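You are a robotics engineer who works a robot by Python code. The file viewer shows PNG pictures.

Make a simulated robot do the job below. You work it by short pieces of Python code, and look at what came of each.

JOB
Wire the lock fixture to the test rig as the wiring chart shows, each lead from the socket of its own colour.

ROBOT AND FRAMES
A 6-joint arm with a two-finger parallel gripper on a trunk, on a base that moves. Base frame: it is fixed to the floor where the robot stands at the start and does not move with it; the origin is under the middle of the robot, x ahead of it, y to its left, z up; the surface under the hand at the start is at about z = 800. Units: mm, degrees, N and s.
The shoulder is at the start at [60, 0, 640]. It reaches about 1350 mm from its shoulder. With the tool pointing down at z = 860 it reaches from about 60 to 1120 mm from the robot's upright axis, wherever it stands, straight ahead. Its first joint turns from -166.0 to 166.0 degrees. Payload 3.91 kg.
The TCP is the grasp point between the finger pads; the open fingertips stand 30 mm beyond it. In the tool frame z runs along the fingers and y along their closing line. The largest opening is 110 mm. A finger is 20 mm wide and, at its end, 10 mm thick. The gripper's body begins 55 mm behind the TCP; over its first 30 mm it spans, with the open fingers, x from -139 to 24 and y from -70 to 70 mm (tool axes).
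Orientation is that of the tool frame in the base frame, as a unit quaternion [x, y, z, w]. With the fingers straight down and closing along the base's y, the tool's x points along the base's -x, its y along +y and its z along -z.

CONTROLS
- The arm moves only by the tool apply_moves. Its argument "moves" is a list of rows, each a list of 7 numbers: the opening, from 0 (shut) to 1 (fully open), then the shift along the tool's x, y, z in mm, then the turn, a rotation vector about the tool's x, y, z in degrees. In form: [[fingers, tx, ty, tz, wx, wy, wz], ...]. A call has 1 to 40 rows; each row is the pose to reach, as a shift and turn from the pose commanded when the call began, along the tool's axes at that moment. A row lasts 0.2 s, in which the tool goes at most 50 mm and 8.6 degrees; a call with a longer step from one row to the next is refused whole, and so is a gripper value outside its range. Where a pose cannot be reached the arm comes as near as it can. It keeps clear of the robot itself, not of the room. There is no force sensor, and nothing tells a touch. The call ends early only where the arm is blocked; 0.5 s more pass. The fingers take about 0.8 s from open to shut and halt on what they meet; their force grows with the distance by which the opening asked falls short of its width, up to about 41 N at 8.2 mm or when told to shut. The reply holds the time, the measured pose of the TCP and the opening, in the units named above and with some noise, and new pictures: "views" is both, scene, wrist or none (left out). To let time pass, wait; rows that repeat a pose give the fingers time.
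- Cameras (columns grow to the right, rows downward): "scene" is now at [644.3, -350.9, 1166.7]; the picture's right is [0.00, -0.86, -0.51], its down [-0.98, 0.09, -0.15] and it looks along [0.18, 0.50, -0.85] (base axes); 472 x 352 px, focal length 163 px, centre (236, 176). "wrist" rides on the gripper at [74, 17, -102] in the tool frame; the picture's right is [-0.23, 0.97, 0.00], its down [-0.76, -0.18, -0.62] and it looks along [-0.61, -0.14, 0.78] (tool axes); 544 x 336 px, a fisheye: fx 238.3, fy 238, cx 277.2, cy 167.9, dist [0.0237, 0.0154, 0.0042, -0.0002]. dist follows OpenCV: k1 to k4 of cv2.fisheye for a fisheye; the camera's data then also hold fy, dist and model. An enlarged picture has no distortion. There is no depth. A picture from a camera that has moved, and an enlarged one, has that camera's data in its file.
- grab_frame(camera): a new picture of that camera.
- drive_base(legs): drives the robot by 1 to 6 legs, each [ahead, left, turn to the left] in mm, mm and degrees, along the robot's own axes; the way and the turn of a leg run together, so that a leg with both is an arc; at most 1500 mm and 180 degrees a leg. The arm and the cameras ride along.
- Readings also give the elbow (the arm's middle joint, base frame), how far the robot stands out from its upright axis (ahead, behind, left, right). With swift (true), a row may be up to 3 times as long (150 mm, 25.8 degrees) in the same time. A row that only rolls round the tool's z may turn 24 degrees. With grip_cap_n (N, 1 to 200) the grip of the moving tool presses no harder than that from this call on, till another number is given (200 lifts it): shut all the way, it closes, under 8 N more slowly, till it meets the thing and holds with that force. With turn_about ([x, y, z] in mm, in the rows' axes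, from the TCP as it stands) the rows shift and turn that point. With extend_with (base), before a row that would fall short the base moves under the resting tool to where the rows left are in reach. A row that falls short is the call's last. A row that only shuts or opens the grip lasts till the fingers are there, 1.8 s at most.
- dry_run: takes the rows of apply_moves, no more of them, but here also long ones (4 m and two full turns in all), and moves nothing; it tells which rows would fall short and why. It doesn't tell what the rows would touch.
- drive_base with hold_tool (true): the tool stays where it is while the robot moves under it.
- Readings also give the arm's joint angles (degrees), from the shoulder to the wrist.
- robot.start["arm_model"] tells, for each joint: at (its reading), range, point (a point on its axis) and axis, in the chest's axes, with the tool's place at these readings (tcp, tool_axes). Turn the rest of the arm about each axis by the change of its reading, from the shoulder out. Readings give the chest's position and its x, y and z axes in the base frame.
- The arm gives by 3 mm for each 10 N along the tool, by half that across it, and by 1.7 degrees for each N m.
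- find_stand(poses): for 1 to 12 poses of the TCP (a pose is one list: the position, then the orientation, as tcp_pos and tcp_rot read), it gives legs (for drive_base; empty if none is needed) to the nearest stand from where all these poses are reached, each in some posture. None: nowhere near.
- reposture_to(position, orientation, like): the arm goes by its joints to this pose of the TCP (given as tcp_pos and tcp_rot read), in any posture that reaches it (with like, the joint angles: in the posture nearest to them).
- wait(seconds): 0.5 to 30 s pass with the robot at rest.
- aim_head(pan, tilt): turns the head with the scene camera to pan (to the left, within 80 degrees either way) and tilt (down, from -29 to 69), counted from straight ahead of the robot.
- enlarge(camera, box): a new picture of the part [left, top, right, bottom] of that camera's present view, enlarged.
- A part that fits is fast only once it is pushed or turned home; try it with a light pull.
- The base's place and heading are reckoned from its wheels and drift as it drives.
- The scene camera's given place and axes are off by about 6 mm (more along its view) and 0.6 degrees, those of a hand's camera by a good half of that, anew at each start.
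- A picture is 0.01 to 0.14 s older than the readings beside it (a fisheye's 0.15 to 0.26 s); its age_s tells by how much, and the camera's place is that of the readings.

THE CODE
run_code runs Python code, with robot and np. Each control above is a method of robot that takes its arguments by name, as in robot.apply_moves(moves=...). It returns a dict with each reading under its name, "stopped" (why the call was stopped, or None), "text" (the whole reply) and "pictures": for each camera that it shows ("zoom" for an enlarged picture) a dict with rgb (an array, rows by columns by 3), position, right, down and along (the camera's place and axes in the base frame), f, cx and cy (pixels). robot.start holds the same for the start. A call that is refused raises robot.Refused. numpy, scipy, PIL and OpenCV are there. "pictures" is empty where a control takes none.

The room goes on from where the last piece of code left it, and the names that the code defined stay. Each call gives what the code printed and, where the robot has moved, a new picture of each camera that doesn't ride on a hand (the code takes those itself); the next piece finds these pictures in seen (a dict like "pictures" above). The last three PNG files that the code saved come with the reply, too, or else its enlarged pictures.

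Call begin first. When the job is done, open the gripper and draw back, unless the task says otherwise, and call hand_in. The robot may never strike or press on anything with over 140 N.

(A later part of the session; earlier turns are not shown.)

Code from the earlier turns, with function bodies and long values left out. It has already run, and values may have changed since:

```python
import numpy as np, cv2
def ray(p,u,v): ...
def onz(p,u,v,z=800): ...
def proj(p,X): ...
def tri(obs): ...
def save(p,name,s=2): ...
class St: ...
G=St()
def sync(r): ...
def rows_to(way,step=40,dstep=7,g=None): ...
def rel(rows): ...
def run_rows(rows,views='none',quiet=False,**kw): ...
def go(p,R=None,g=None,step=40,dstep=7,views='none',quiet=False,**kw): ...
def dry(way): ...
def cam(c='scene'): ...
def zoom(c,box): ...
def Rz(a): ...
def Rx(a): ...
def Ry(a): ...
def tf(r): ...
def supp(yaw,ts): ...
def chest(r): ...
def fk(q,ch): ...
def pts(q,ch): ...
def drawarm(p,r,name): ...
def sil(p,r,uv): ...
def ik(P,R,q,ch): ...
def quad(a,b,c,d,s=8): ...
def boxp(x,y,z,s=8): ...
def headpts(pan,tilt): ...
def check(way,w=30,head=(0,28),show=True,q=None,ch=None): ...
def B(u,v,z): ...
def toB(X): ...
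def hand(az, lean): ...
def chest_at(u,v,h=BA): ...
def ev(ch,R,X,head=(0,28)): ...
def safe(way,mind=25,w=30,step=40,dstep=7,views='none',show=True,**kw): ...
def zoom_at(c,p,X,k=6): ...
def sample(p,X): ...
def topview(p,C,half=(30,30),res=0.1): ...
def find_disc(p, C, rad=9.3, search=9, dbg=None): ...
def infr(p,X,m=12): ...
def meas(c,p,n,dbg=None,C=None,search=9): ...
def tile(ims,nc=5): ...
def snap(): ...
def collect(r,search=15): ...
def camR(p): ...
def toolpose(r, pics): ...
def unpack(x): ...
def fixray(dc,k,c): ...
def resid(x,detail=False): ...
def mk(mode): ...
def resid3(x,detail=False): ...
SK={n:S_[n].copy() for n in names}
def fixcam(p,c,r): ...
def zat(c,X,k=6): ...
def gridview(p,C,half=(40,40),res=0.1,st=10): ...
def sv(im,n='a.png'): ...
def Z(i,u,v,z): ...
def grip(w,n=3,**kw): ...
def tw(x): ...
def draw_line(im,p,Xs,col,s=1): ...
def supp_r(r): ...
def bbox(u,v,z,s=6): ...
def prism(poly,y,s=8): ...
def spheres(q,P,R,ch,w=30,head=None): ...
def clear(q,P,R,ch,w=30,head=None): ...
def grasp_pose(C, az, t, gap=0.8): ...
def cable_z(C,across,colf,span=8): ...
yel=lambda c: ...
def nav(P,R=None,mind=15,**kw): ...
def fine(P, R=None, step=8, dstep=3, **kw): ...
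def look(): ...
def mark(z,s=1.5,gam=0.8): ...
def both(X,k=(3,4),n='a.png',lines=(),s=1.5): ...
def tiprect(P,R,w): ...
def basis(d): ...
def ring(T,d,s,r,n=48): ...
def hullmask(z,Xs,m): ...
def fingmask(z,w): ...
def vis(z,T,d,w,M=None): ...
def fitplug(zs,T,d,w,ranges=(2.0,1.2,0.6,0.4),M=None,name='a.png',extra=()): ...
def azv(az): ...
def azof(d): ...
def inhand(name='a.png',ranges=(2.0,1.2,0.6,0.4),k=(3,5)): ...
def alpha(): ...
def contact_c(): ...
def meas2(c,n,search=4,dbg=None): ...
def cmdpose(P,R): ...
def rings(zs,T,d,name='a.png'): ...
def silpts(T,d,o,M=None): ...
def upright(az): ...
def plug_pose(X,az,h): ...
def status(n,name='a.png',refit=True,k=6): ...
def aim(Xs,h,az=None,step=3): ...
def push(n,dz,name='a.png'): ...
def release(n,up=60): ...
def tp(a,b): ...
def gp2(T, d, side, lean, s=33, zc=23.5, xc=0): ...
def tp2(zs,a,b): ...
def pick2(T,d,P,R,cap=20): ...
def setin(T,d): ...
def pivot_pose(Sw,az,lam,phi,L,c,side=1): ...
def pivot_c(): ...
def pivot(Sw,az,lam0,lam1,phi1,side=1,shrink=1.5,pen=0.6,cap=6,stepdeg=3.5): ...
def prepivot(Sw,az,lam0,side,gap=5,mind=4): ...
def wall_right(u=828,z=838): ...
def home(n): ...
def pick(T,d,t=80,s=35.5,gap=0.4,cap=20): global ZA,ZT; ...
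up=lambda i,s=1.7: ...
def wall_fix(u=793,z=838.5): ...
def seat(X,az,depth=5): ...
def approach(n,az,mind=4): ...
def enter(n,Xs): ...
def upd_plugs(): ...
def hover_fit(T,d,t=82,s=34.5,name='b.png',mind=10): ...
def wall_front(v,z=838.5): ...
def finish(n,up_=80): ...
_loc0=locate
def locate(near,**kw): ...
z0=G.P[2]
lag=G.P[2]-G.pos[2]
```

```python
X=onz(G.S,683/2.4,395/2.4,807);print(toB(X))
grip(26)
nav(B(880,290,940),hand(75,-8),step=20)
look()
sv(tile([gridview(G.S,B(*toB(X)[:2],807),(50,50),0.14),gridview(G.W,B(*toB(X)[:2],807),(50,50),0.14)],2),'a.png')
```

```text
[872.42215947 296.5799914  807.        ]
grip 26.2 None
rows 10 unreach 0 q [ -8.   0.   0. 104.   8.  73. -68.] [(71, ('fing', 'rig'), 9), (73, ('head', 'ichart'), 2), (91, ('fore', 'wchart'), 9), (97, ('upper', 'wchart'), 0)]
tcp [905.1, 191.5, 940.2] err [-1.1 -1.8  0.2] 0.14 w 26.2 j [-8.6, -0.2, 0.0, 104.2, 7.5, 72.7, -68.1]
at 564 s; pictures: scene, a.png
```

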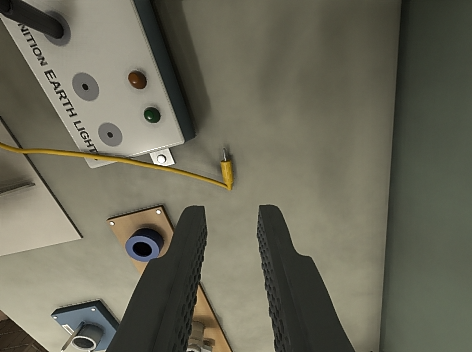

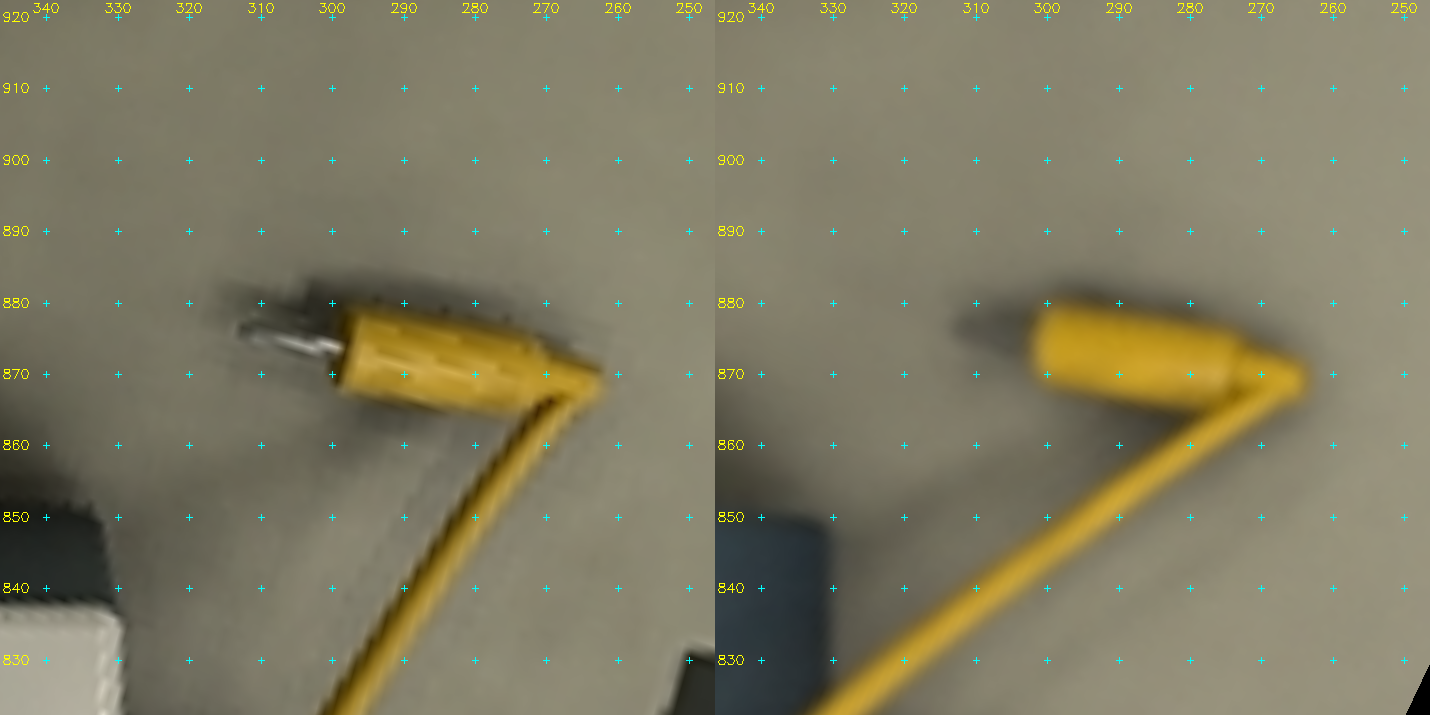

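```python
T=B(876.3,313.2,807);d=azv(81)
grip(18)
T,d=hover_fit(T,d,t=88,s=17,mind=8)
P,R,c=grasp_pose(T-d*17,azof(d),88,0.4)
check([(P,R)],18)
both(T-d*25,(3,4),'a.png',lines=tiprect(P,R,18))
```

```text
grip 18.3 None
rows 5 unreach 0 q [-11.   2.   0. 110.   2.  67. -71.] [(25, ('fing', 'rig'), 4), (41, ('head', 'rig'), 4), (49, ('fore', 'wchart'), 4), (63, ('head', 'plugs'), 4)]
tcp [899.5, 197.4, 860.0] err [-0.6 -1.1  0.2] 0.22 w 18.3 j [-11.0, 1.9, 0.0, 110.2, 2.1, 66.9, -70.8]
fit n 269 med 0.07 bias 0.02
[876.38 314.3  807.56] 81.6 -0.007
rows 2 unreach 0 q [-11.   3.   0. 112.   2.  64. -71.] [(13, ('head', 'rig'), 1), (22, ('fing', 'rig'), 1), (37, ('fore', 'wchart'), 1), (42, ('body', 'rig'), 1)]
at 567 s; pictures: scene, b.png, a.png
```

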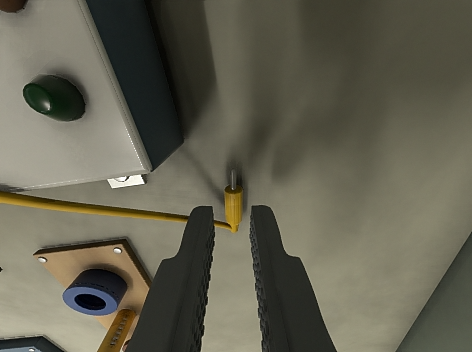

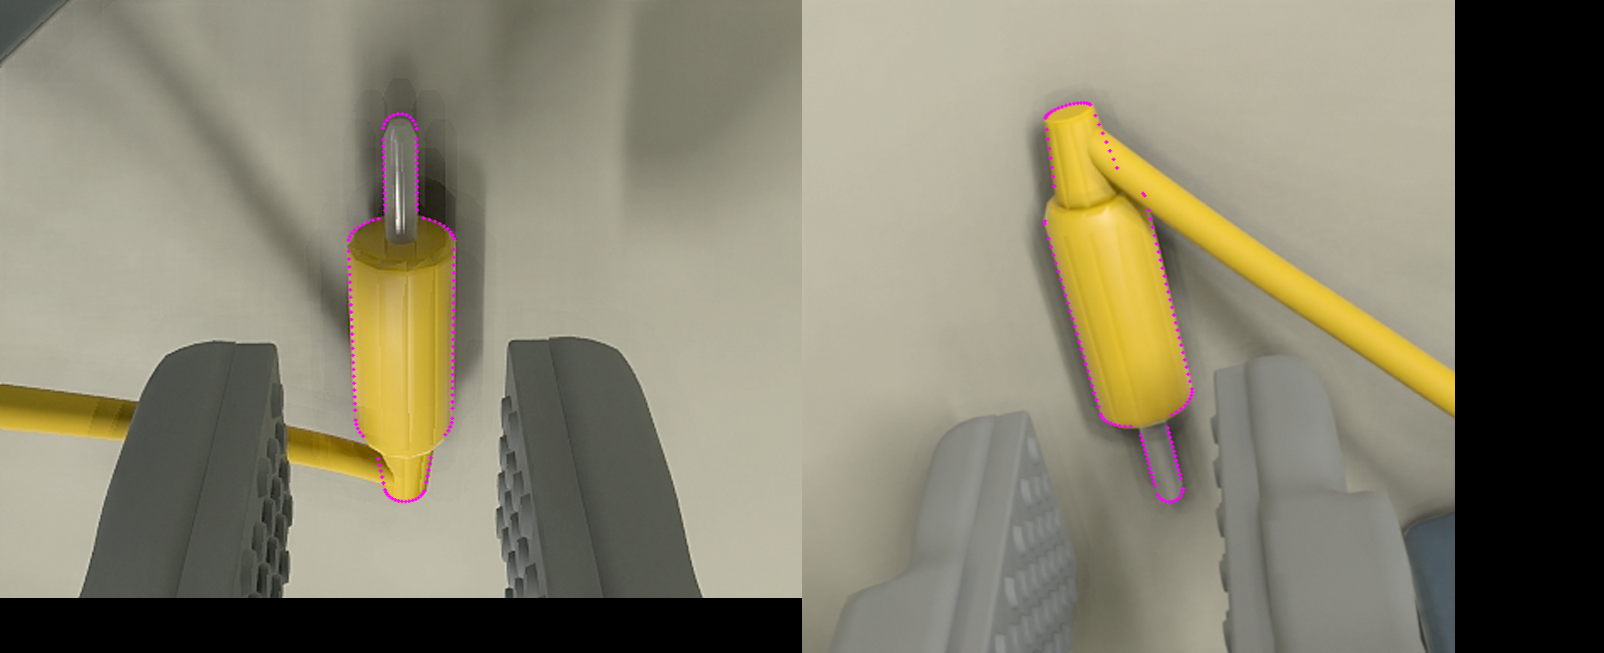

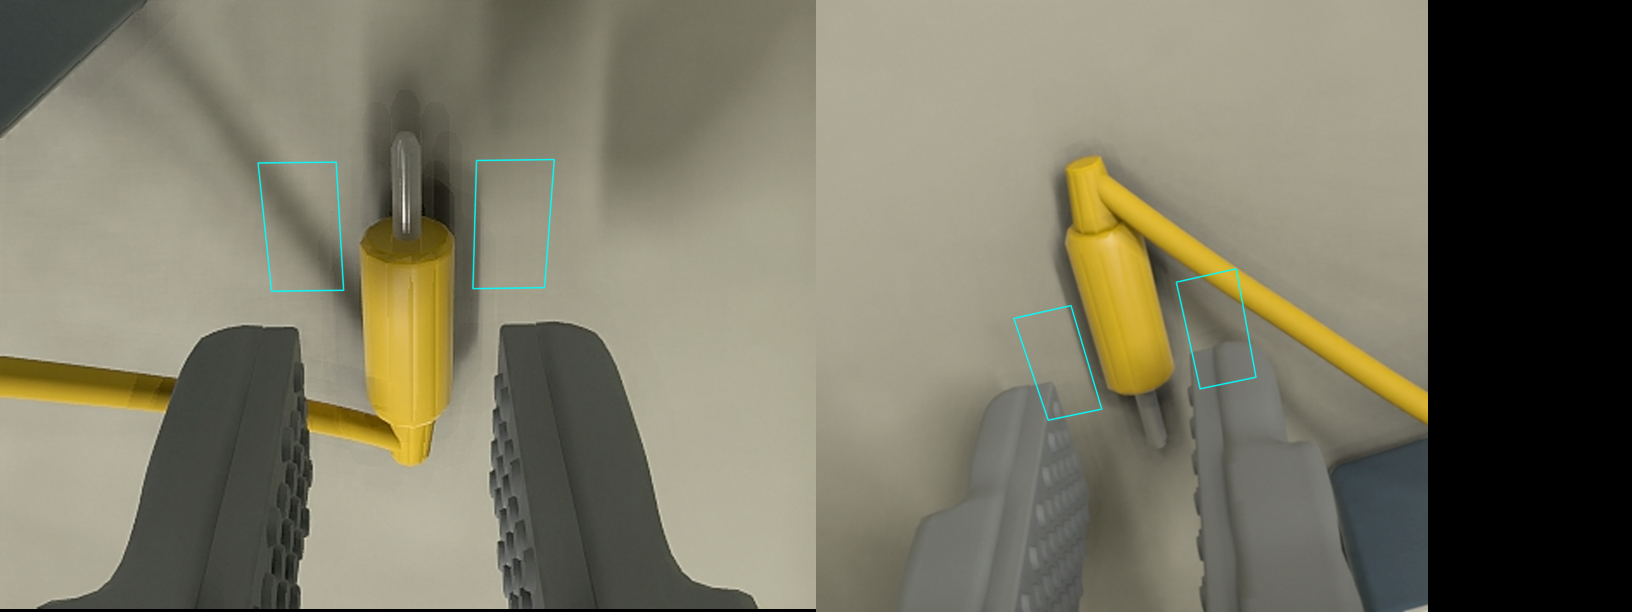

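```python
P,R,c=grasp_pose(T-d*18,azof(d),82,0.6);print(c)
dd,bad,_=check([(P,R)],18);assert dd>=15
pick(T,d,82,18,0.6,cap=15)
J=T-d*49.5;az0=azof(d)
P0,R0=G.pos.copy(),G.R
way=[(P0+[0,0,8],R0),(P0+[0,0,14],R0)]
for a in np.linspace(0,-25-az0,16)[1:]:
    Q=Rz(a);way.append((J+Q.apply(P0-J)+[0,0,14],Q*R0))
safe(way,mind=15,w=12,step=6,dstep=5)
inhand(ranges=(2,1.2,.6,.4))
```

```text
[ 0.          0.         26.05332221]
rows 2 unreach 0 q [ -9.   3.   0. 113.   9.  62. -77.] [(21, ('head', 'rig'), 1), (24, ('fing', 'rig'), 0), (37, ('fore', 'wchart'), 1), (47, ('body', 'rig'), 1)]
tcp [900.4, 198.2, 834.0] err [-0.1  0.2  0.8] 0.29 w 18.3 j [-9.1, 2.2, 0.0, 113.1, 8.3, 62.1, -75.6]
grip 11.0 None
rows 32 unreach 0 q [ -9.   2.   0. 112.  -5.  60.  36.] [(23, ('fing', 'rig'), 4), (29, ('head', 'rig'), 0), (41, ('fore', 'wchart'), 0), (53, ('body', 'rig'), 7)]
tcp [917.5, 154.4, 847.4] err [ 0.1 -0.   0.2] 0.3 w 11.0 j [-8.8, 1.9, 0.0, 111.8, -4.8, 59.7, 36.2]
fit n 124 med 0.068 bias -0.02
tip in tool [-17.55   0.32  28.  ] dir [-0.99   0.008  0.144] alpha 81.7 w 11.0 tip bench [914.7 244.1 821.9]
at 579 s; pictures: scene, a.png
```

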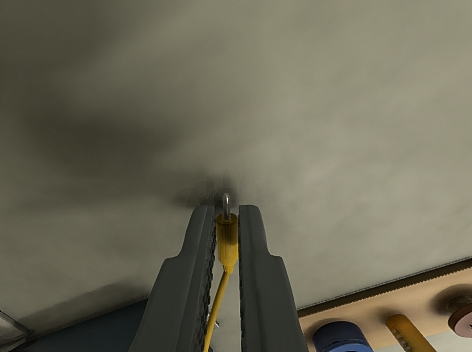

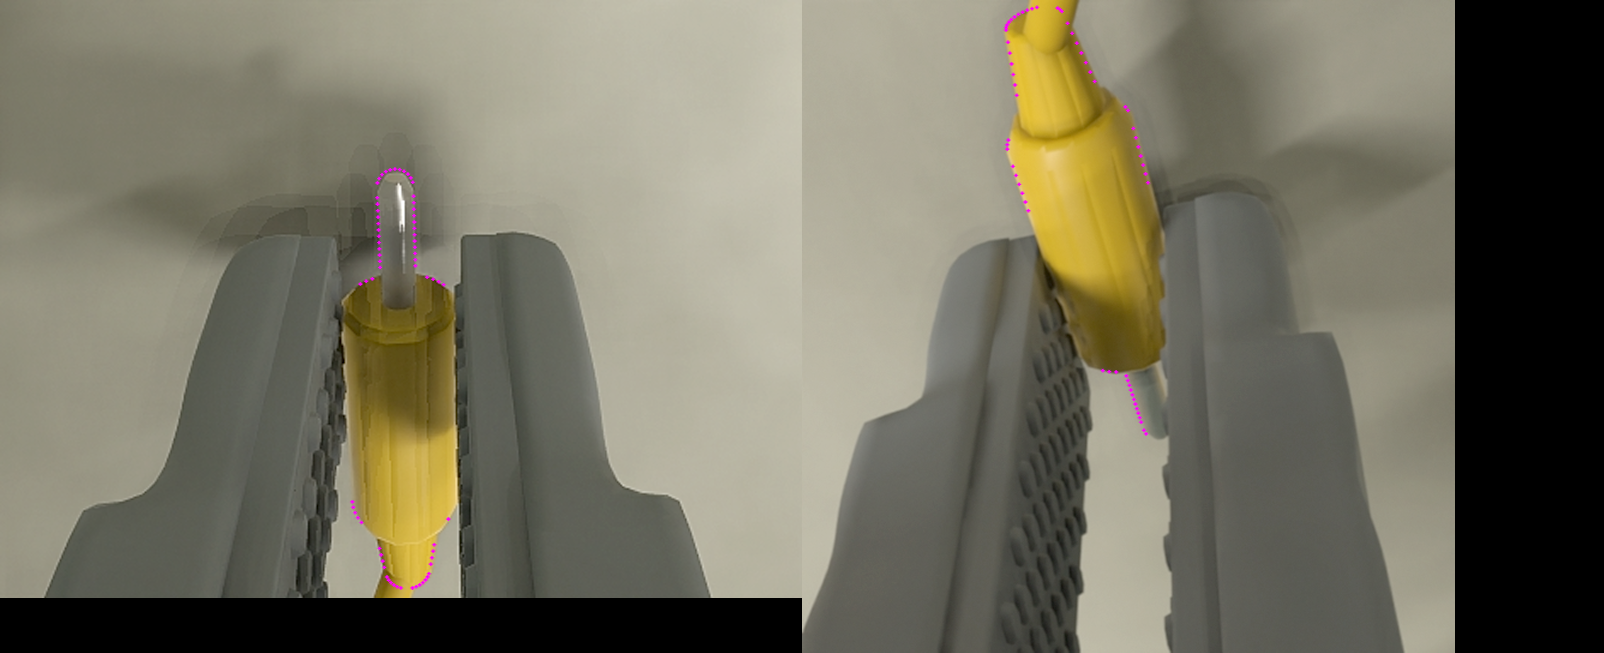

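```python
print(G.last['text'])
for i in range(2):
    look();print([G.Rm.inv().apply(np.array(G.S[k])-(G.P if k=='position' else 0)).round(3) for k in ('position','right','along')])
save(G.S,'a.png',2)
```

```text
time_s: 579.3
tcp_pos: [917.5, 154.5, 847.3]
tcp_rot: [0.269, 0.961, -0.017, 0.064]
grip_width: 11.0
joint angles: [-8.8, 1.9, 0.0, 111.8, -4.8, 59.8, 36.2]
elbow: [371.4, 143.8, 1232.2]
joints allow a turn about the tool's z of: [130.0, -210.0]
robot x, y, heading: [248.2, 145.3, -5.9]
stands out: [769.0, 305.0, 305.0, 305.0]
chest position: [307.1, 140.0, 638.8]
chest axes: [[0.9946, -0.104, -0.0031], [0.104, 0.9946, -0.0003], [0.0031, 0.0, 1.0]]
head pan, tilt: [-0.1, 28.0]
[array([-61.513,  -3.504, -38.463]), array([-0.   , -1.   , -0.015]), array([ 0.465, -0.014,  0.885])]
[array([-61.513,  -3.504, -38.463]), array([-0.   , -1.   , -0.015]), array([ 0.465, -0.014,  0.885])]
at 580 s; pictures: scene, a.png
```

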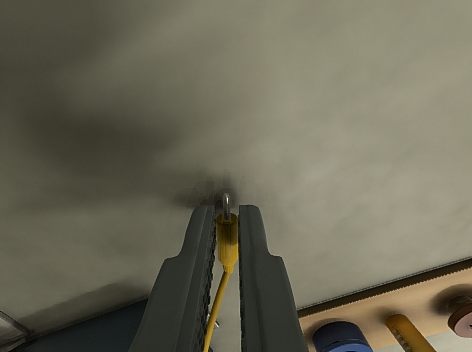

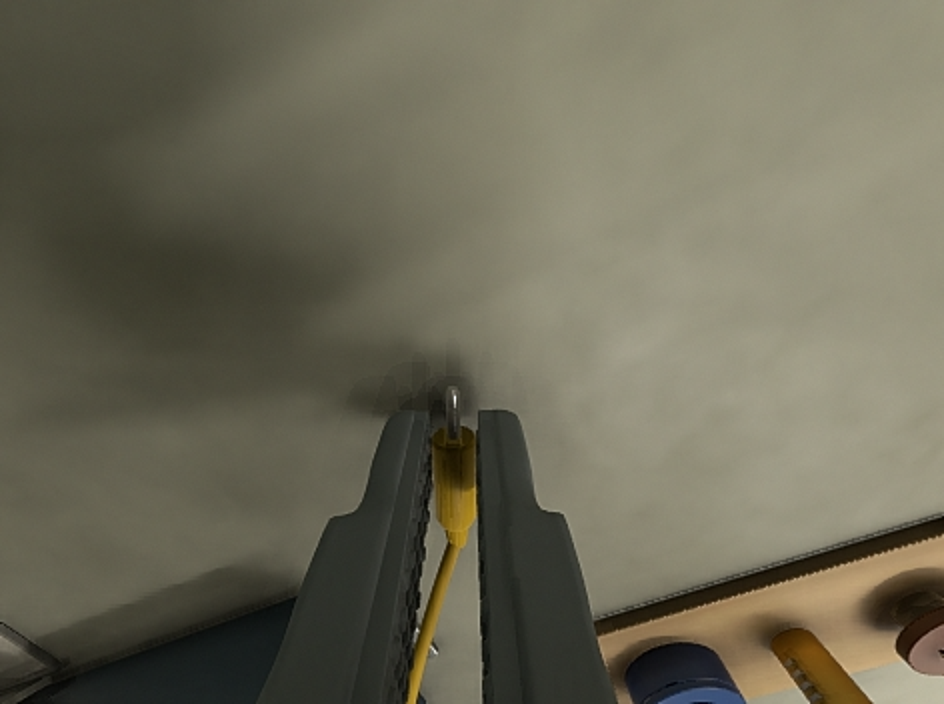

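```python
T=tw(G.Tt);print(toB(T))
fine(G.P+[0,0,807.6-T[2]],G.Rm,step=3)
grip(20,5)
go(G.pos+[0,0,25],step=6)
d=azv(-25);look();T=np.array([T[0],T[1],807.3])
zs=[zat('scene',T-d*22,3.5),zat('wrist',T-d*22,5)]
T,d=fitplug(zs,T,d,G.last['grip_width'],ranges=(3,2,1.2,.6,.4),name='a.png');print(toB(T),azof(d),d[2])
```

```text
[914.82766613 244.12553039 821.86203895]
tcp [917.1, 154.9, 832.0] err [-0.3  0.5 -0.9] 0.37 w 11.0 j [-8.7, 2.4, 0.0, 112.9, -4.9, 58.2, 36.3]
grip 19.7 None
tcp [918.7, 154.0, 857.2] err [ 1.3 -0.4 -0.7] 0.37 w 19.7 j [-8.8, 1.7, 0.0, 111.0, -4.8, 60.8, 36.0]
fit n 133 med 0.076 bias 0.02
[916.50725868 245.8025859  806.91111041] -23.38674585400089 -0.04643968955618245
at 585 s; pictures: scene, a.png
```

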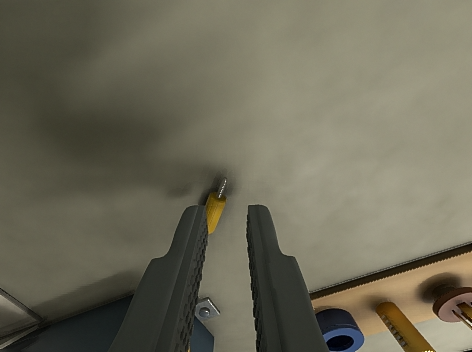

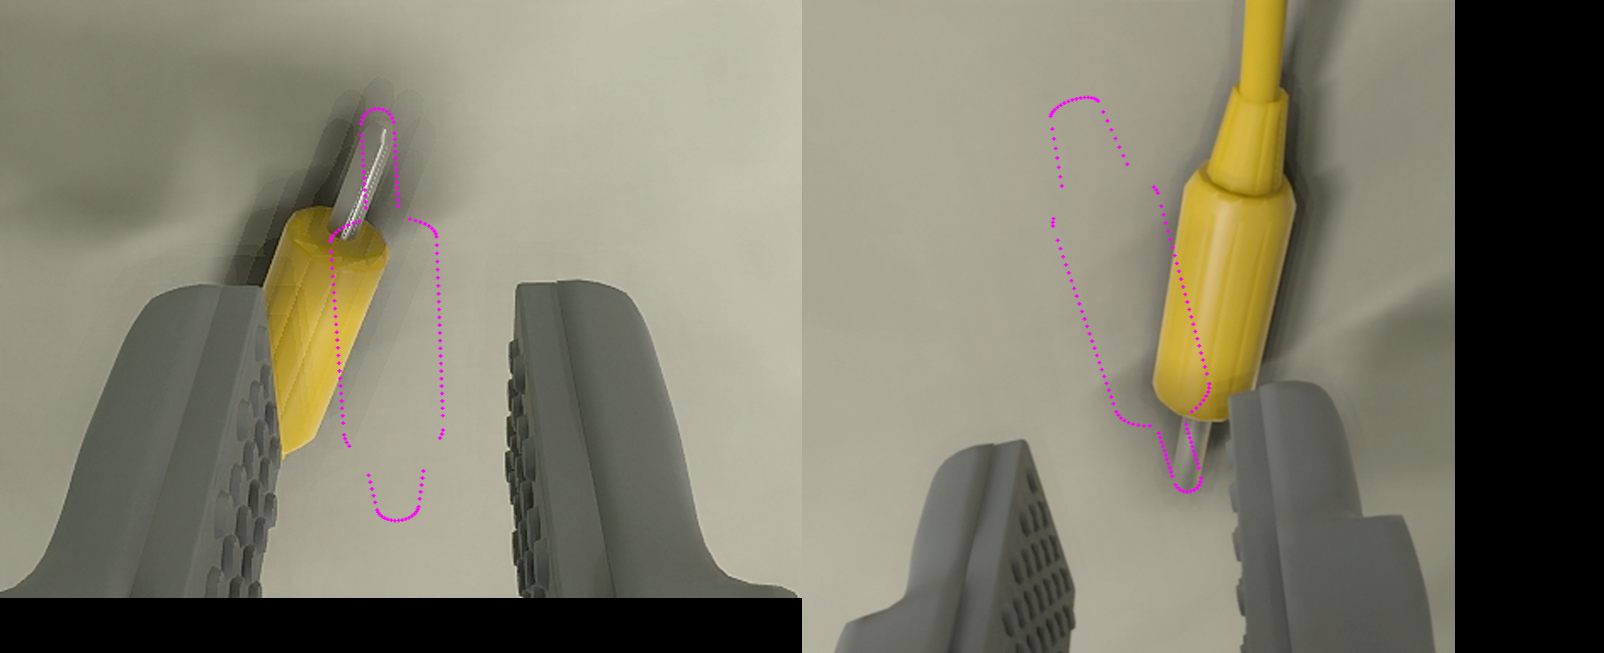

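```python
look()
zs=[zat('scene',T-d*22,3.5),zat('wrist',T-d*22,5)]
T2=onz(G.S,224,177,807.3);J2=onz(zs[1],(1250-802)/1.2,92/1.2,807.3);print(toB(T2),toB(J2))
d=(T2-J2)/np.linalg.norm(T2-J2)
T,d=fitplug(zs,T2,d,G.last['grip_width'],ranges=(3,2,1.2,.6,.4),name='a.png');print(toB(T),azof(d),d[2])
```

```text
[916.08617519 246.36976429 807.3       ] [881.98201589 281.38578929 807.3       ]
fit n 202 med 0.099 bias 0.06
[915.37655152 245.37358375 808.21479785] -46.18466289192439 -0.00748176865719666
at 585 s; pictures: scene, a.png
```

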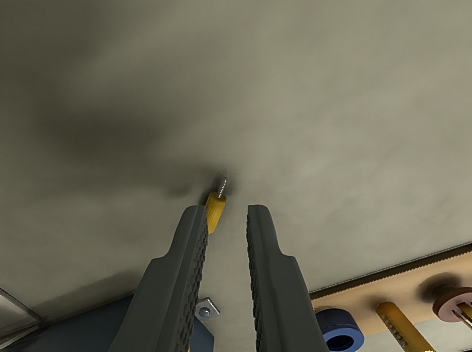

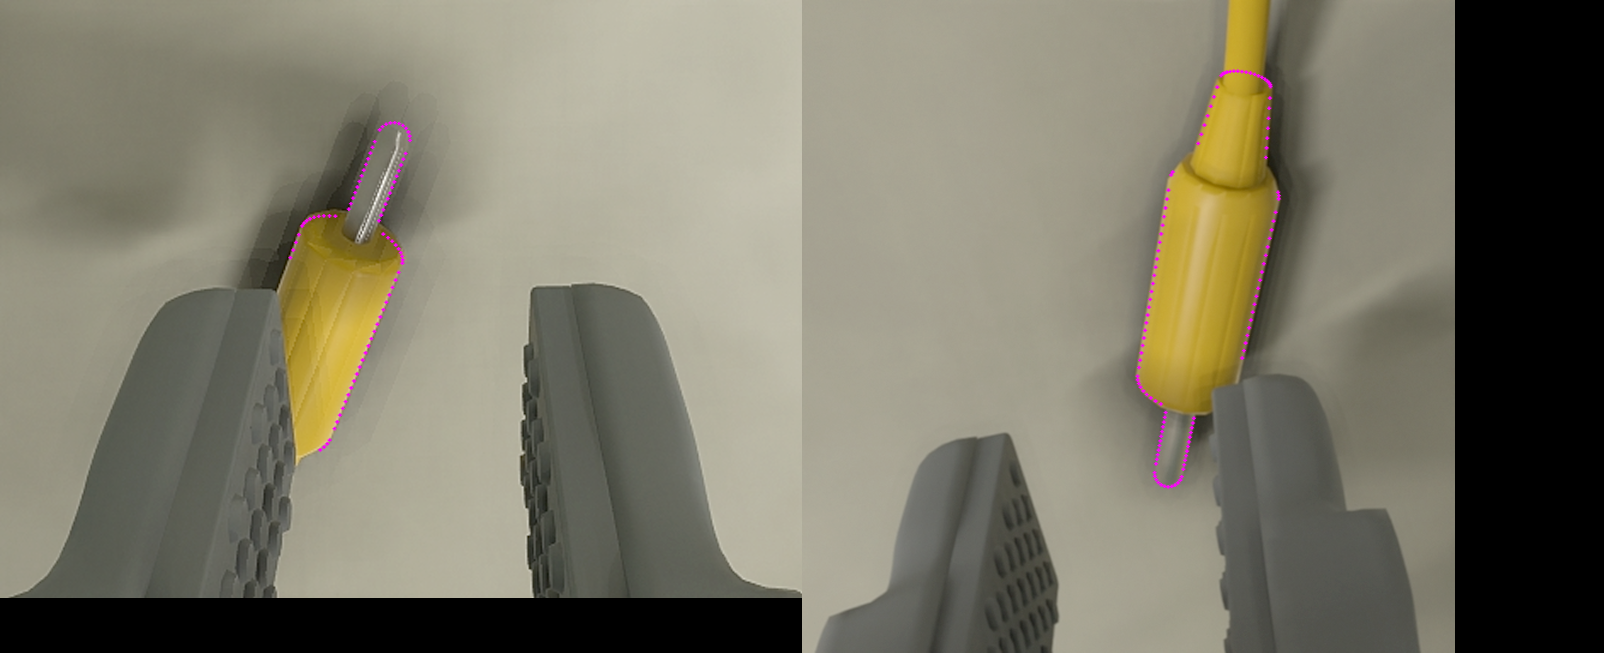

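```python
grip(24)
T,d=hover_fit(T,d)
P,R,c=grasp_pose(T-d*33.5,azof(d),82,0.4);check([(P,R)],24)
Tt0,dt0=G.Tt.copy(),G.dt.copy()
G.Tt=R.inv().apply(T-P);G.dt=R.inv().apply(d);G.off=np.zeros(3)
for v in (350,370,390):
  for lam in (8,12,16):
    Sw=wall_front(v);P,R=prepivot(Sw,0,lam,1,gap=5);print(v,lam,end=' ');check([(G.pos+[0,0,120],None),(P+[0,0,120],R),(P,R)],12)
```

```text
grip 23.8 None
rows 5 unreach 0 q [-12.   2.   0. 110.  -7.  63.  61.] [(47, ('fore', 'wchart'), 4), (57, ('fing', 'rig'), 4), (58, ('head', 'wall'), 0), (73, ('body', 'rig'), 4)]
tcp [911.4, 179.0, 859.9] err [ 0.5  0.7 -0.4] 0.17 w 23.8 j [-12.0, 1.8, 0.0, 110.6, -7.7, 63.5, 61.6]
fit n 250 med 0.099 bias 0.06
[914.69 245.72 807.88] -46.0 0.006
rows 2 unreach 0 q [-11.   3.   0. 112.  -8.  60.  61.] [(35, ('fore', 'wchart'), 1), (53, ('body', 'rig'), 1), (57, ('fing', 'rig'), 0), (57, ('wcam', 'rig'), 1)]
350 8 rows 22 unreach 0 q [-20.  -7.   0. 119.   3.  76.  20.] [(10, ('fore', 'wchart'), 21), (23, ('wcam', 'wchart'), 17), (28, ('fing', 'rig'), 21), (36, ('head', 'plugs'), 21)]
350 12 rows 23 unreach 0 q [-20.  -5.   0. 117.   4.  80.  19.] [(19, ('fore', 'wchart'), 22), (27, ('fing', 'rig'), 22), (33, ('wcam', 'wchart'), 19), (35, ('head', 'plugs'), 22)]
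350 16 rows 23 unreach 0 q [-19.  -4.   0. 116.   5.  83.  18.] [(24, ('fore', 'wchart'), 22), (27, ('fing', 'rig'), 22), (33, ('head', 'rig'), 22), (35, ('head', 'plugs'), 22)]
370 8 rows 22 unreach 0 q [-23.  -6.   0. 118.   3.  76.  22.] [(11, ('fore', 'wchart'), 21), (19, ('head', 'plugs'), 21), (23, ('wcam', 'wchart'), 17), (28, ('fing', 'rig'), 21)]
370 12 rows 23 unreach 0 q [-22.  -5.   0. 116.   5.  79.  21.] [(17, ('head', 'plugs'), 22), (20, ('fore', 'wchart'), 22), (27, ('fing', 'rig'), 22), (33, ('wcam', 'wchart'), 19)]
370 16 rows 23 unreach 0 q [-21.  -3.   0. 115.   6.  83.  20.] [(17, ('head', 'plugs'), 22), (25, ('fore', 'wchart'), 22), (26, ('fing', 'rig'), 22), (33, ('head', 'rig'), 22)]
390 8 rows 22 unreach 0 q [-25.  -5.   0. 117.   4.  76.  24.] [(11, ('fore', 'wchart'), 21), (13, ('head', 'plugs'), 21), (22, ('wcam', 'wchart'), 17), (28, ('fing', 'rig'), 21)]
390 12 rows 23 unreach 0 q [-24.  -4.   0. 116.   5.  79.  23.] [(11, ('head', 'plugs'), 22), (20, ('fore', 'wchart'), 22), (27, ('fing', 'rig'), 22), (32, ('wcam', 'wchart'), 19)]
390 16 rows 23 unreach 0 q [-23.  -3.   0. 114.   6.  83.  22.] [(10, ('head', 'plugs'), 22), (25, ('fore', 'wchart'), 22), (26, ('fing', 'rig'), 22), (33, ('head', 'rig'), 22)]
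at 587 s; pictures: scene, b.png
```

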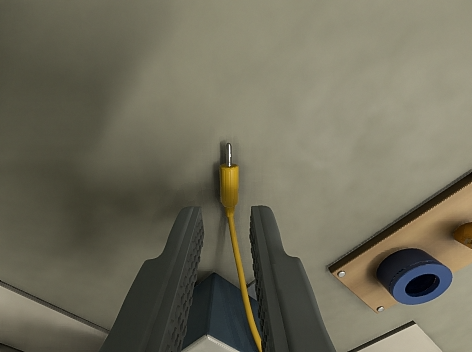

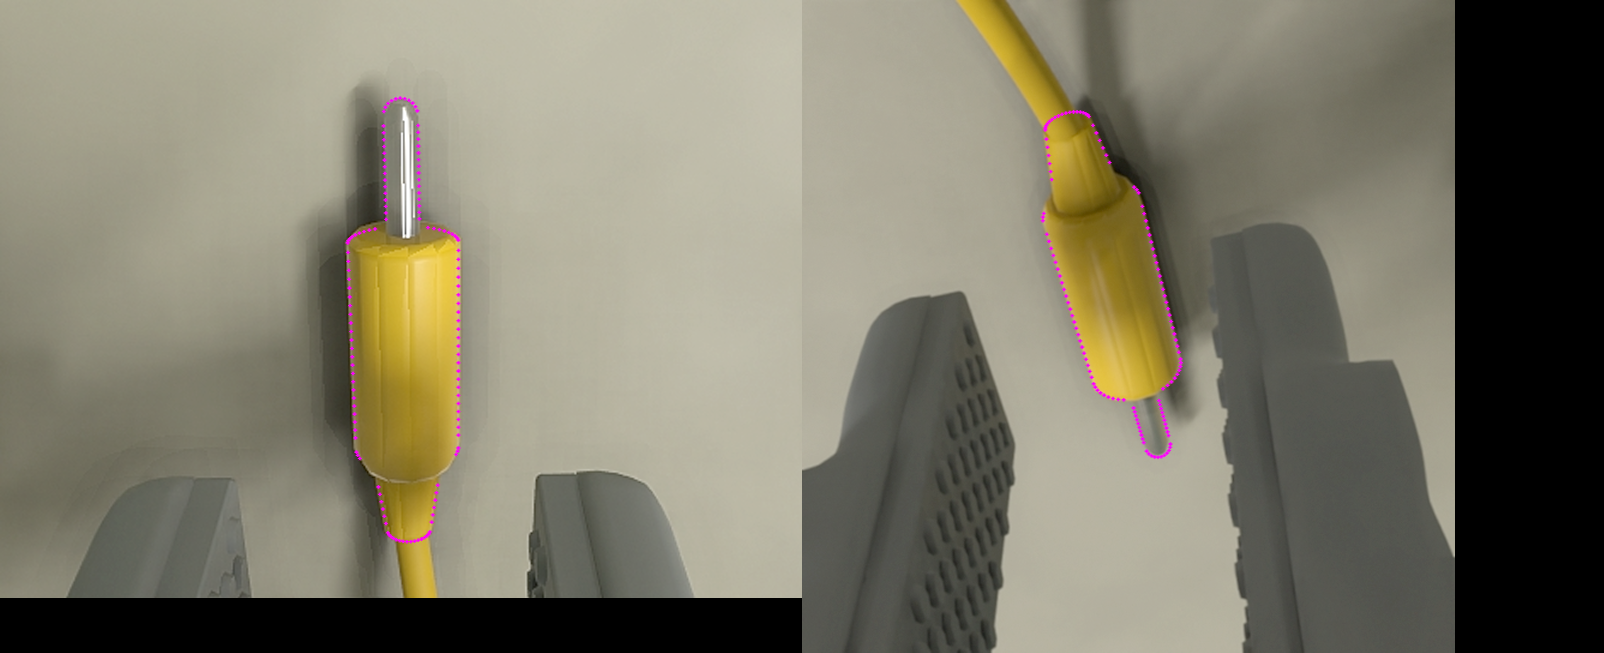

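```python
pick(T,d,82,33.5,0.4)
go(G.pos+[0,0,40],step=8)
inhand(ranges=(1.5,.8,.4));print(contact_c())
G.off=np.zeros(3);Sw=wall_front(352);P,R=prepivot(Sw,0,14,1,gap=8)
safe([(G.pos+[0,0,80],None),(B(800,330,960),hand(-15,8)),(P+[0,0,75],R)],mind=20,w=12,step=12)
look();save(G.W,'b.png',2)
```

```text
tcp [912.1, 174.5, 832.3] err [-1.   0.6 -1.5] 0.33 w 23.8 j [-11.6, 2.8, 0.0, 112.4, -7.8, 60.6, 61.5]
grip 11.0 None
tcp [913.8, 174.4, 872.8] err [ 0.7  0.5 -1. ] 0.33 w 11.0 j [-11.5, 1.6, 0.0, 109.4, -7.5, 64.8, 60.8]
fit n 102 med 0.052 bias -0.02
tip in tool [-32.65   0.24  29.44] dir [-0.989  0.001  0.145] alpha 81.7 w 11.0 tip bench [915.1 245.8 848.2]
(array([-1.43572518,  0.21515755, 24.86281761]), np.float64(31.549999999999944), np.float64(16.69999999999994))
rows 15 unreach 0 q [-20.  -7.   0. 110.   5.  89.  19.] [(39, ('wcam', 'wchart'), 14), (64, ('fore', 'wchart'), 0), (68, ('fing', 'rig'), 0), (72, ('head', 'wall'), 0)]
tcp [763.0, 270.2, 948.3] err [ 0.5 -0.9 -1. ] 0.07 w 11.1 j [-19.9, -6.8, 0.0, 110.5, 4.9, 89.3, 19.5]
at 599 s; pictures: scene, a.png, b.png
```

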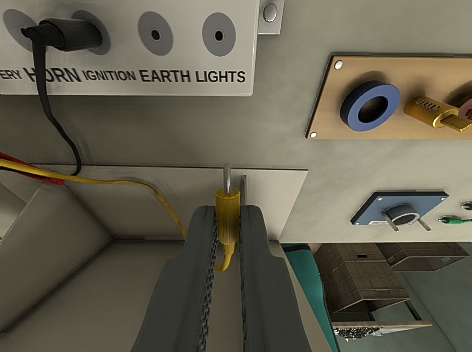

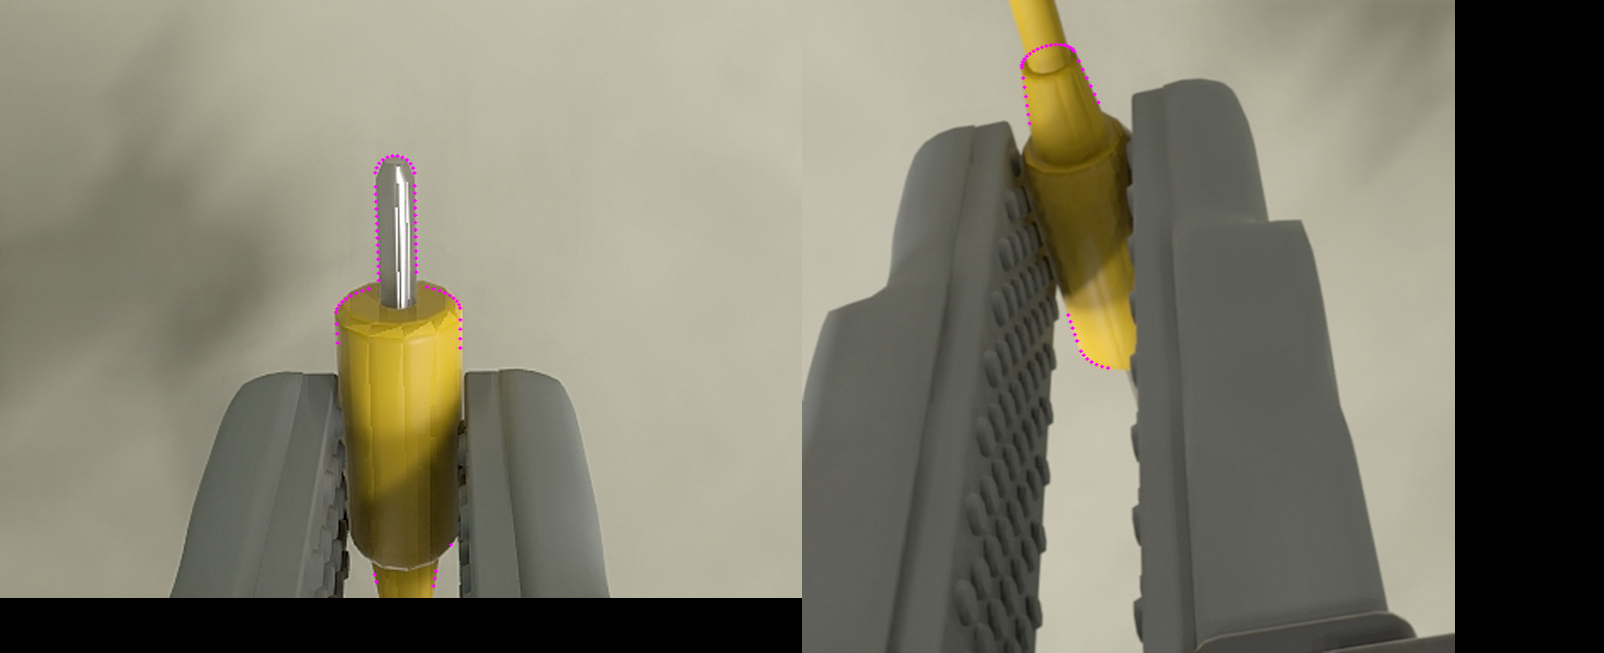

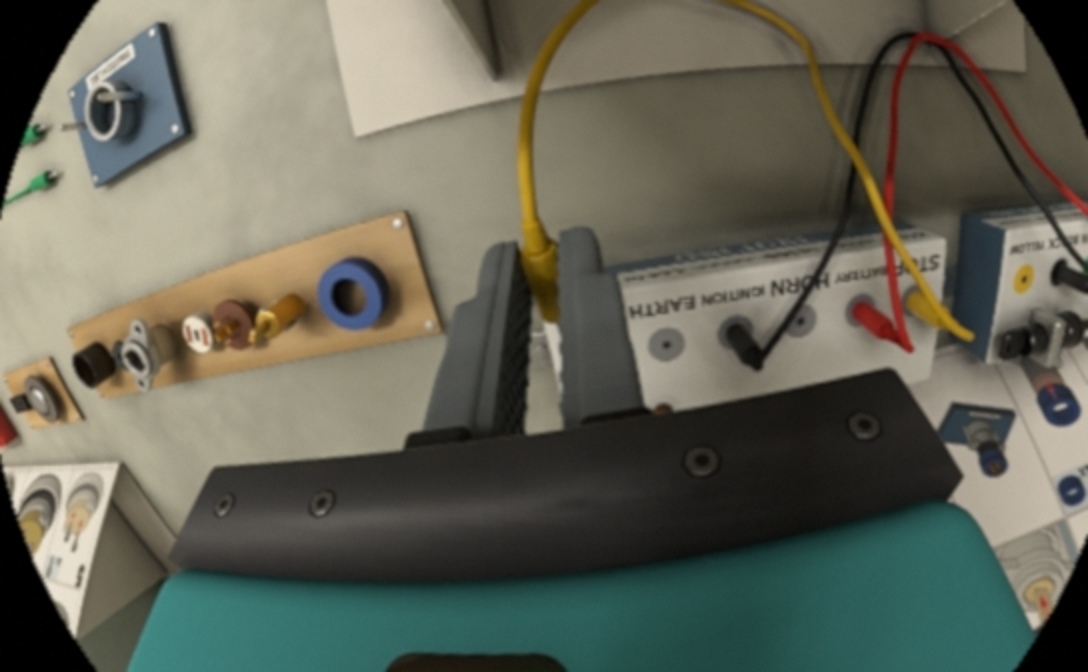

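```python
def wall_rigfront(v,z=838.5): return SK['LIGHTS']+G.off+B(-33-1.75+0.3,v-355.1,z-846)
nav(P+[0,0,25],R,step=10,mind=15)
inhand(ranges=(1.2,.6,.4),name=None);locate('LIGHTS')
Sw=wall_rigfront(352);P,R=prepivot(Sw,0,14,1,gap=5)
fine(P,R,step=5);look();locate('LIGHTS');Sw=wall_rigfront(352)
print(toB(Sw),toB(tw(G.Tt)))
E=[SK['LIGHTS']+G.off+B(-33,v,0) for v in (-22,30)]
both(tw(G.Tt),(3,3),'a.png',lines=[(E,(255,0,255))]);save(G.W,'b.png',2)
```

```text
rows 3 unreach 0 q [-20.  -5.   0. 115.   5.  84.  19.] [(37, ('fore', 'wchart'), 2), (37, ('wcam', 'wchart'), 0), (38, ('fing', 'rig'), 2), (45, ('head', 'plugs'), 2)]
tcp [761.5, 271.3, 898.6] err [-1.   0.2 -0.7] 0.16 w 11.1 j [-20.0, -5.7, 0.0, 114.8, 4.9, 84.0, 19.1]
fit n 94 med 0.061 bias -0.02
tip in tool [-32.6    0.09  29.  ] dir [-0.99  -0.003  0.138] alpha 82.0 w 11.0 tip bench [752.5 351.6 862.5]
locate [('LIGHTS', 's', 103, 9.79), ('EARTH', 's', 99, 9.76), ('EARTH', 'w', 77, 9.67), ('HORN', 'w', 64, 9.65)] off [0.04 1.1  1.11] [-0.    0.   -0.02] sd [0.1  0.12 0.3 ] rms 0.08
tcp [766.6, 273.5, 874.1] err [-0.2  1.5 -1.7] 0.06 w 11.0 j [-20.1, -4.7, 0.0, 116.4, 4.8, 81.2, 19.0]
locate [('LIGHTS', 's', 120, 9.5), ('EARTH', 's', 120, 9.49)] off [0.34 2.4  0.45] [ 0.   -0.    0.03] sd [0.04 0.06 0.15] rms 0.06
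[760.37528026 354.38867728 838.9880718 ] [757.4815403  354.86347497 838.10149821]
at 603 s; pictures: scene, a.png, b.png
```

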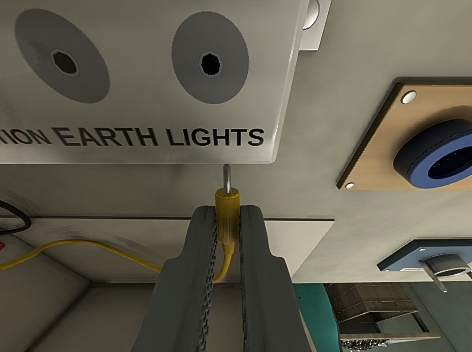

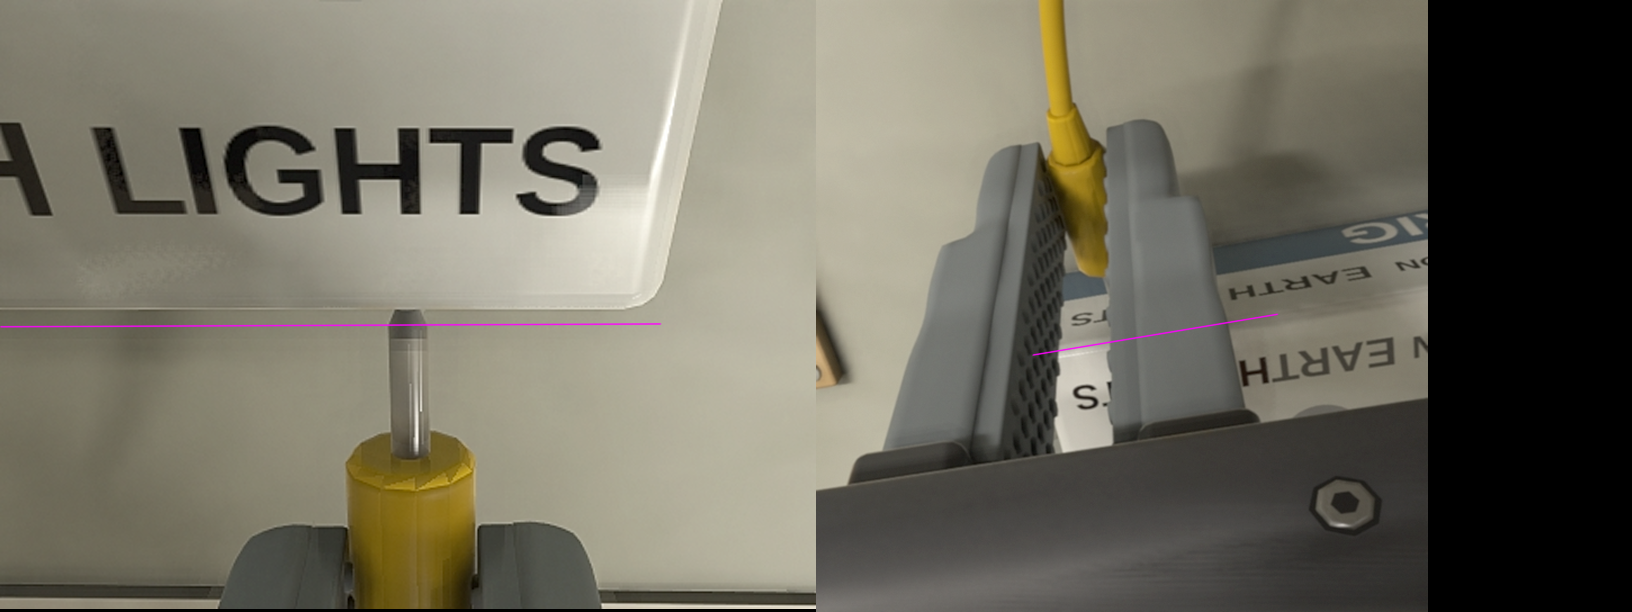

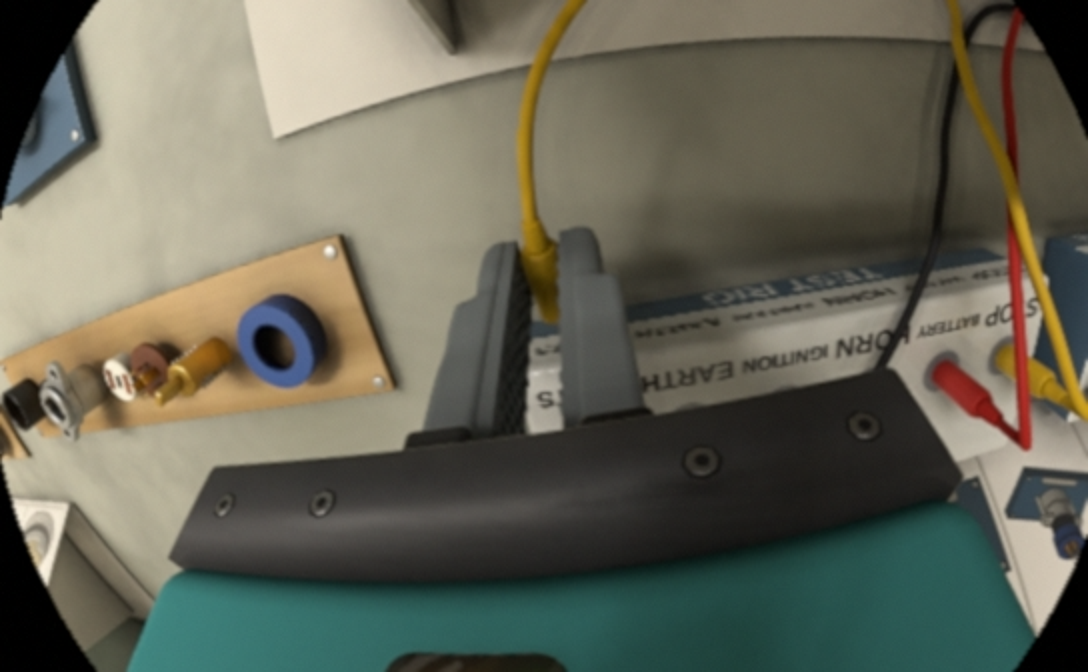

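```python
Sw=Sw+B(0.4,0,0)
c,sc=pivot_c()
way=[pivot_pose(Sw,0,l,p,sc-2.5,c,1) for l,p in ((14,68),(13,50),(12,30),(8,15),(3,0))]
dd,bad,_=check(way,12);assert dd>15 and not bad
pivot(Sw,0,14,12,30,1,shrink=1.3)
inhand(ranges=(3,2,1.2,.6,.4));print(contact_c())
```

```text
rows 6 unreach 0 q [-20.  -6.   0. 115.   1.  74.  20.] [(15, ('fing', 'rig'), 2), (24, ('fore', 'wchart'), 0), (32, ('head', 'plugs'), 0), (35, ('head', 'rig'), 0)]
Traceback (most recent call last):
  File "code120", line 4, in <module>
    dd,bad,_=check(way,12);assert dd>15 and not bad
                                  ^^^^^^^^^^^^^^^^^
AssertionError
at 603 s; pictures: none, as the robot has not moved
```

```python
pivot(Sw,0,14,12,30,1,shrink=1.3)
inhand(ranges=(3,2,1.2,.6,.4));print(contact_c())
```

```text
grip 11.0 None
tcp [784.8, 268.8, 890.8] err [-1.6 -0.6 -0.7] 0.4 w 11.1 j [-19.5, -3.8, 0.0, 113.6, 4.2, 82.1, 18.8]
fit n 74 med 0.058 bias -0.06
tip in tool [-19.15   0.28  50.91] dir [-0.623  0.003  0.782] alpha 38.5 w 11.0 tip bench [758.7 352.1 836.9]
(array([ 1.74908497,  0.17352762, 24.66276267]), np.float64(33.54999999999994), np.float64(12.699999999999953))
at 607 s; pictures: scene, a.png
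```

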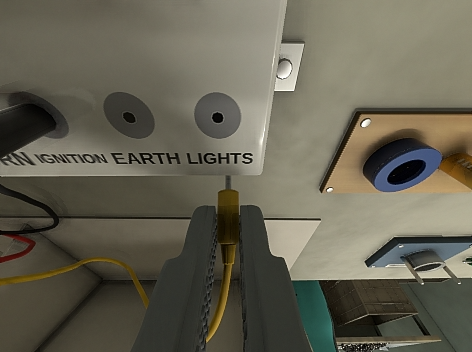

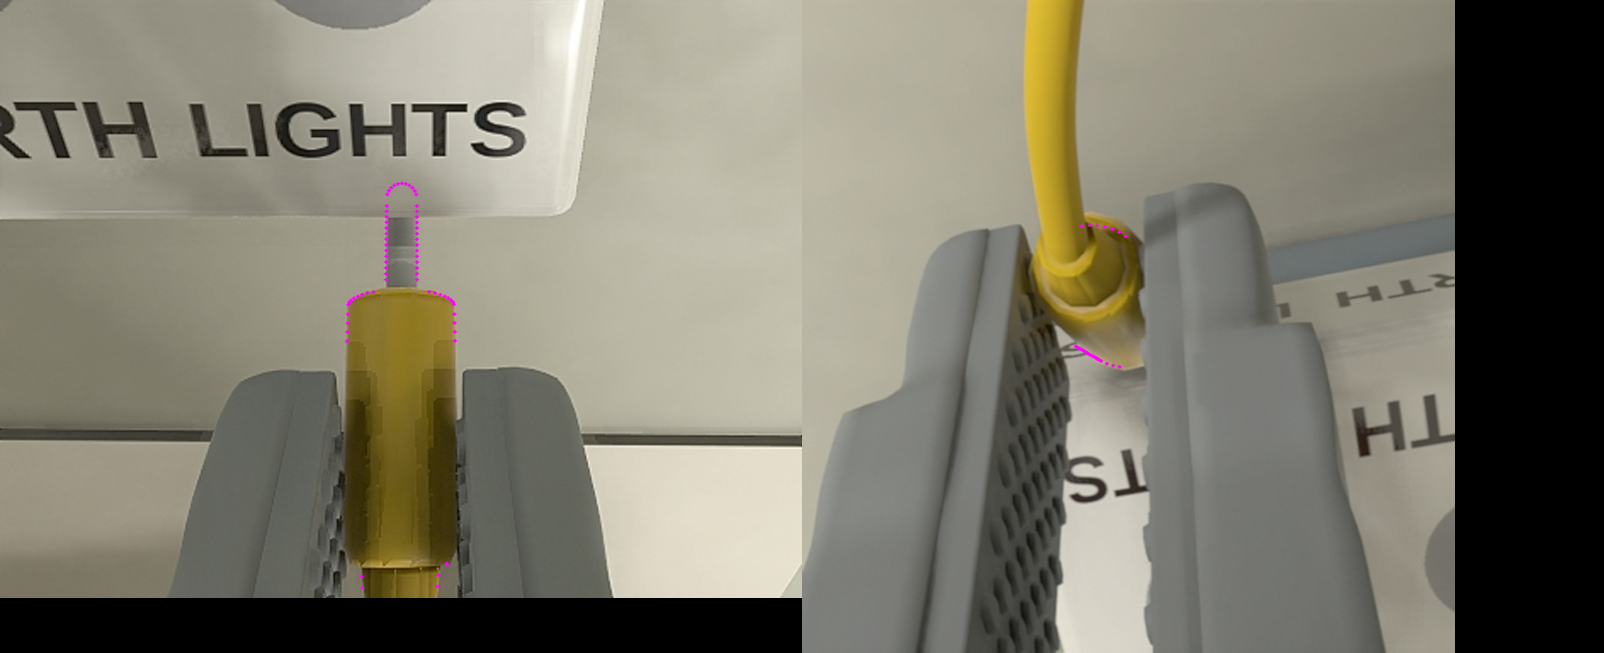

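```python
Sw=tw(G.Tt-G.dt*1.75)
pivot(Sw,0,12,4,0,1,shrink=1,pen=.3)
run_rows(rows_to([(G.pos-azv(0)*8,None),(G.pos-azv(0)*8+[0,0,28],None)],5))
grip(0,3,grip_cap_n=20)
inhand(ranges=(3,2,1.2,.6,.4),name=None);print(contact_c());rings(G.zs,tw(G.Tt),G.Rm.apply(G.dt),'b.png');save(G.W,'c.png',2)
G.off=np.zeros(3)
for az in (0,20,-20):
    P,R=plug_pose(SK['YELLOW'],az,-14);print(az,end=' ');check([(B(770,400,1000),R),(P+[0,0,110],R),(P,R)],17)
```

```text
grip 11.0 None
tcp [796.0, 268.8, 892.9] err [-2.4  0.7 -1.9] 0.22 w 11.1 j [-20.2, -5.8, 0.0, 114.8, 1.2, 74.5, 19.9]
tcp [788.9, 268.6, 922.8] err [-1.5 -0.4  0. ] 0.1 w 11.0 j [-20.6, -7.2, 0.0, 113.1, 1.1, 77.2, 20.3]
grip 11.0 None
fit n 81 med 0.059 bias -0.02
tip in tool [ 0.52  0.15 58.87] dir [-0.102 -0.     0.995] alpha 5.8 w 11.0 tip bench [751.1 352.2 864.2]
(array([ 4.03534949,  0.14821746, 24.40296038]), np.float64(34.649999999999935), np.float64(10.499999999999964))
0 rows 23 unreach 0 q [-40.  12.   0.  95.   4.  77.  39.] [(2, ('fing', 'plugs'), 22), (6, ('fing', 'fix'), 22), (25, ('head', 'ichart'), 22), (47, ('head', 'fix'), 22)]
20 rows 23 unreach 0 q [-41.  12.   0.  95.   2.  79.  20.] [(1, ('fing', 'plugs'), 22), (4, ('fing', 'fix'), 22), (21, ('head', 'ichart'), 22), (41, ('wcam', 'wchart'), 1)]
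-20 rows 23 unreach 0 q [-39.  11.   0.  96.   5.  76.  58.] [(0, ('fing', 'fix'), 22), (3, ('fing', 'plugs'), 22), (21, ('head', 'ichart'), 22), (49, ('fing', 'rig'), 22)]
at 613 s; pictures: scene, b.png, c.png
```

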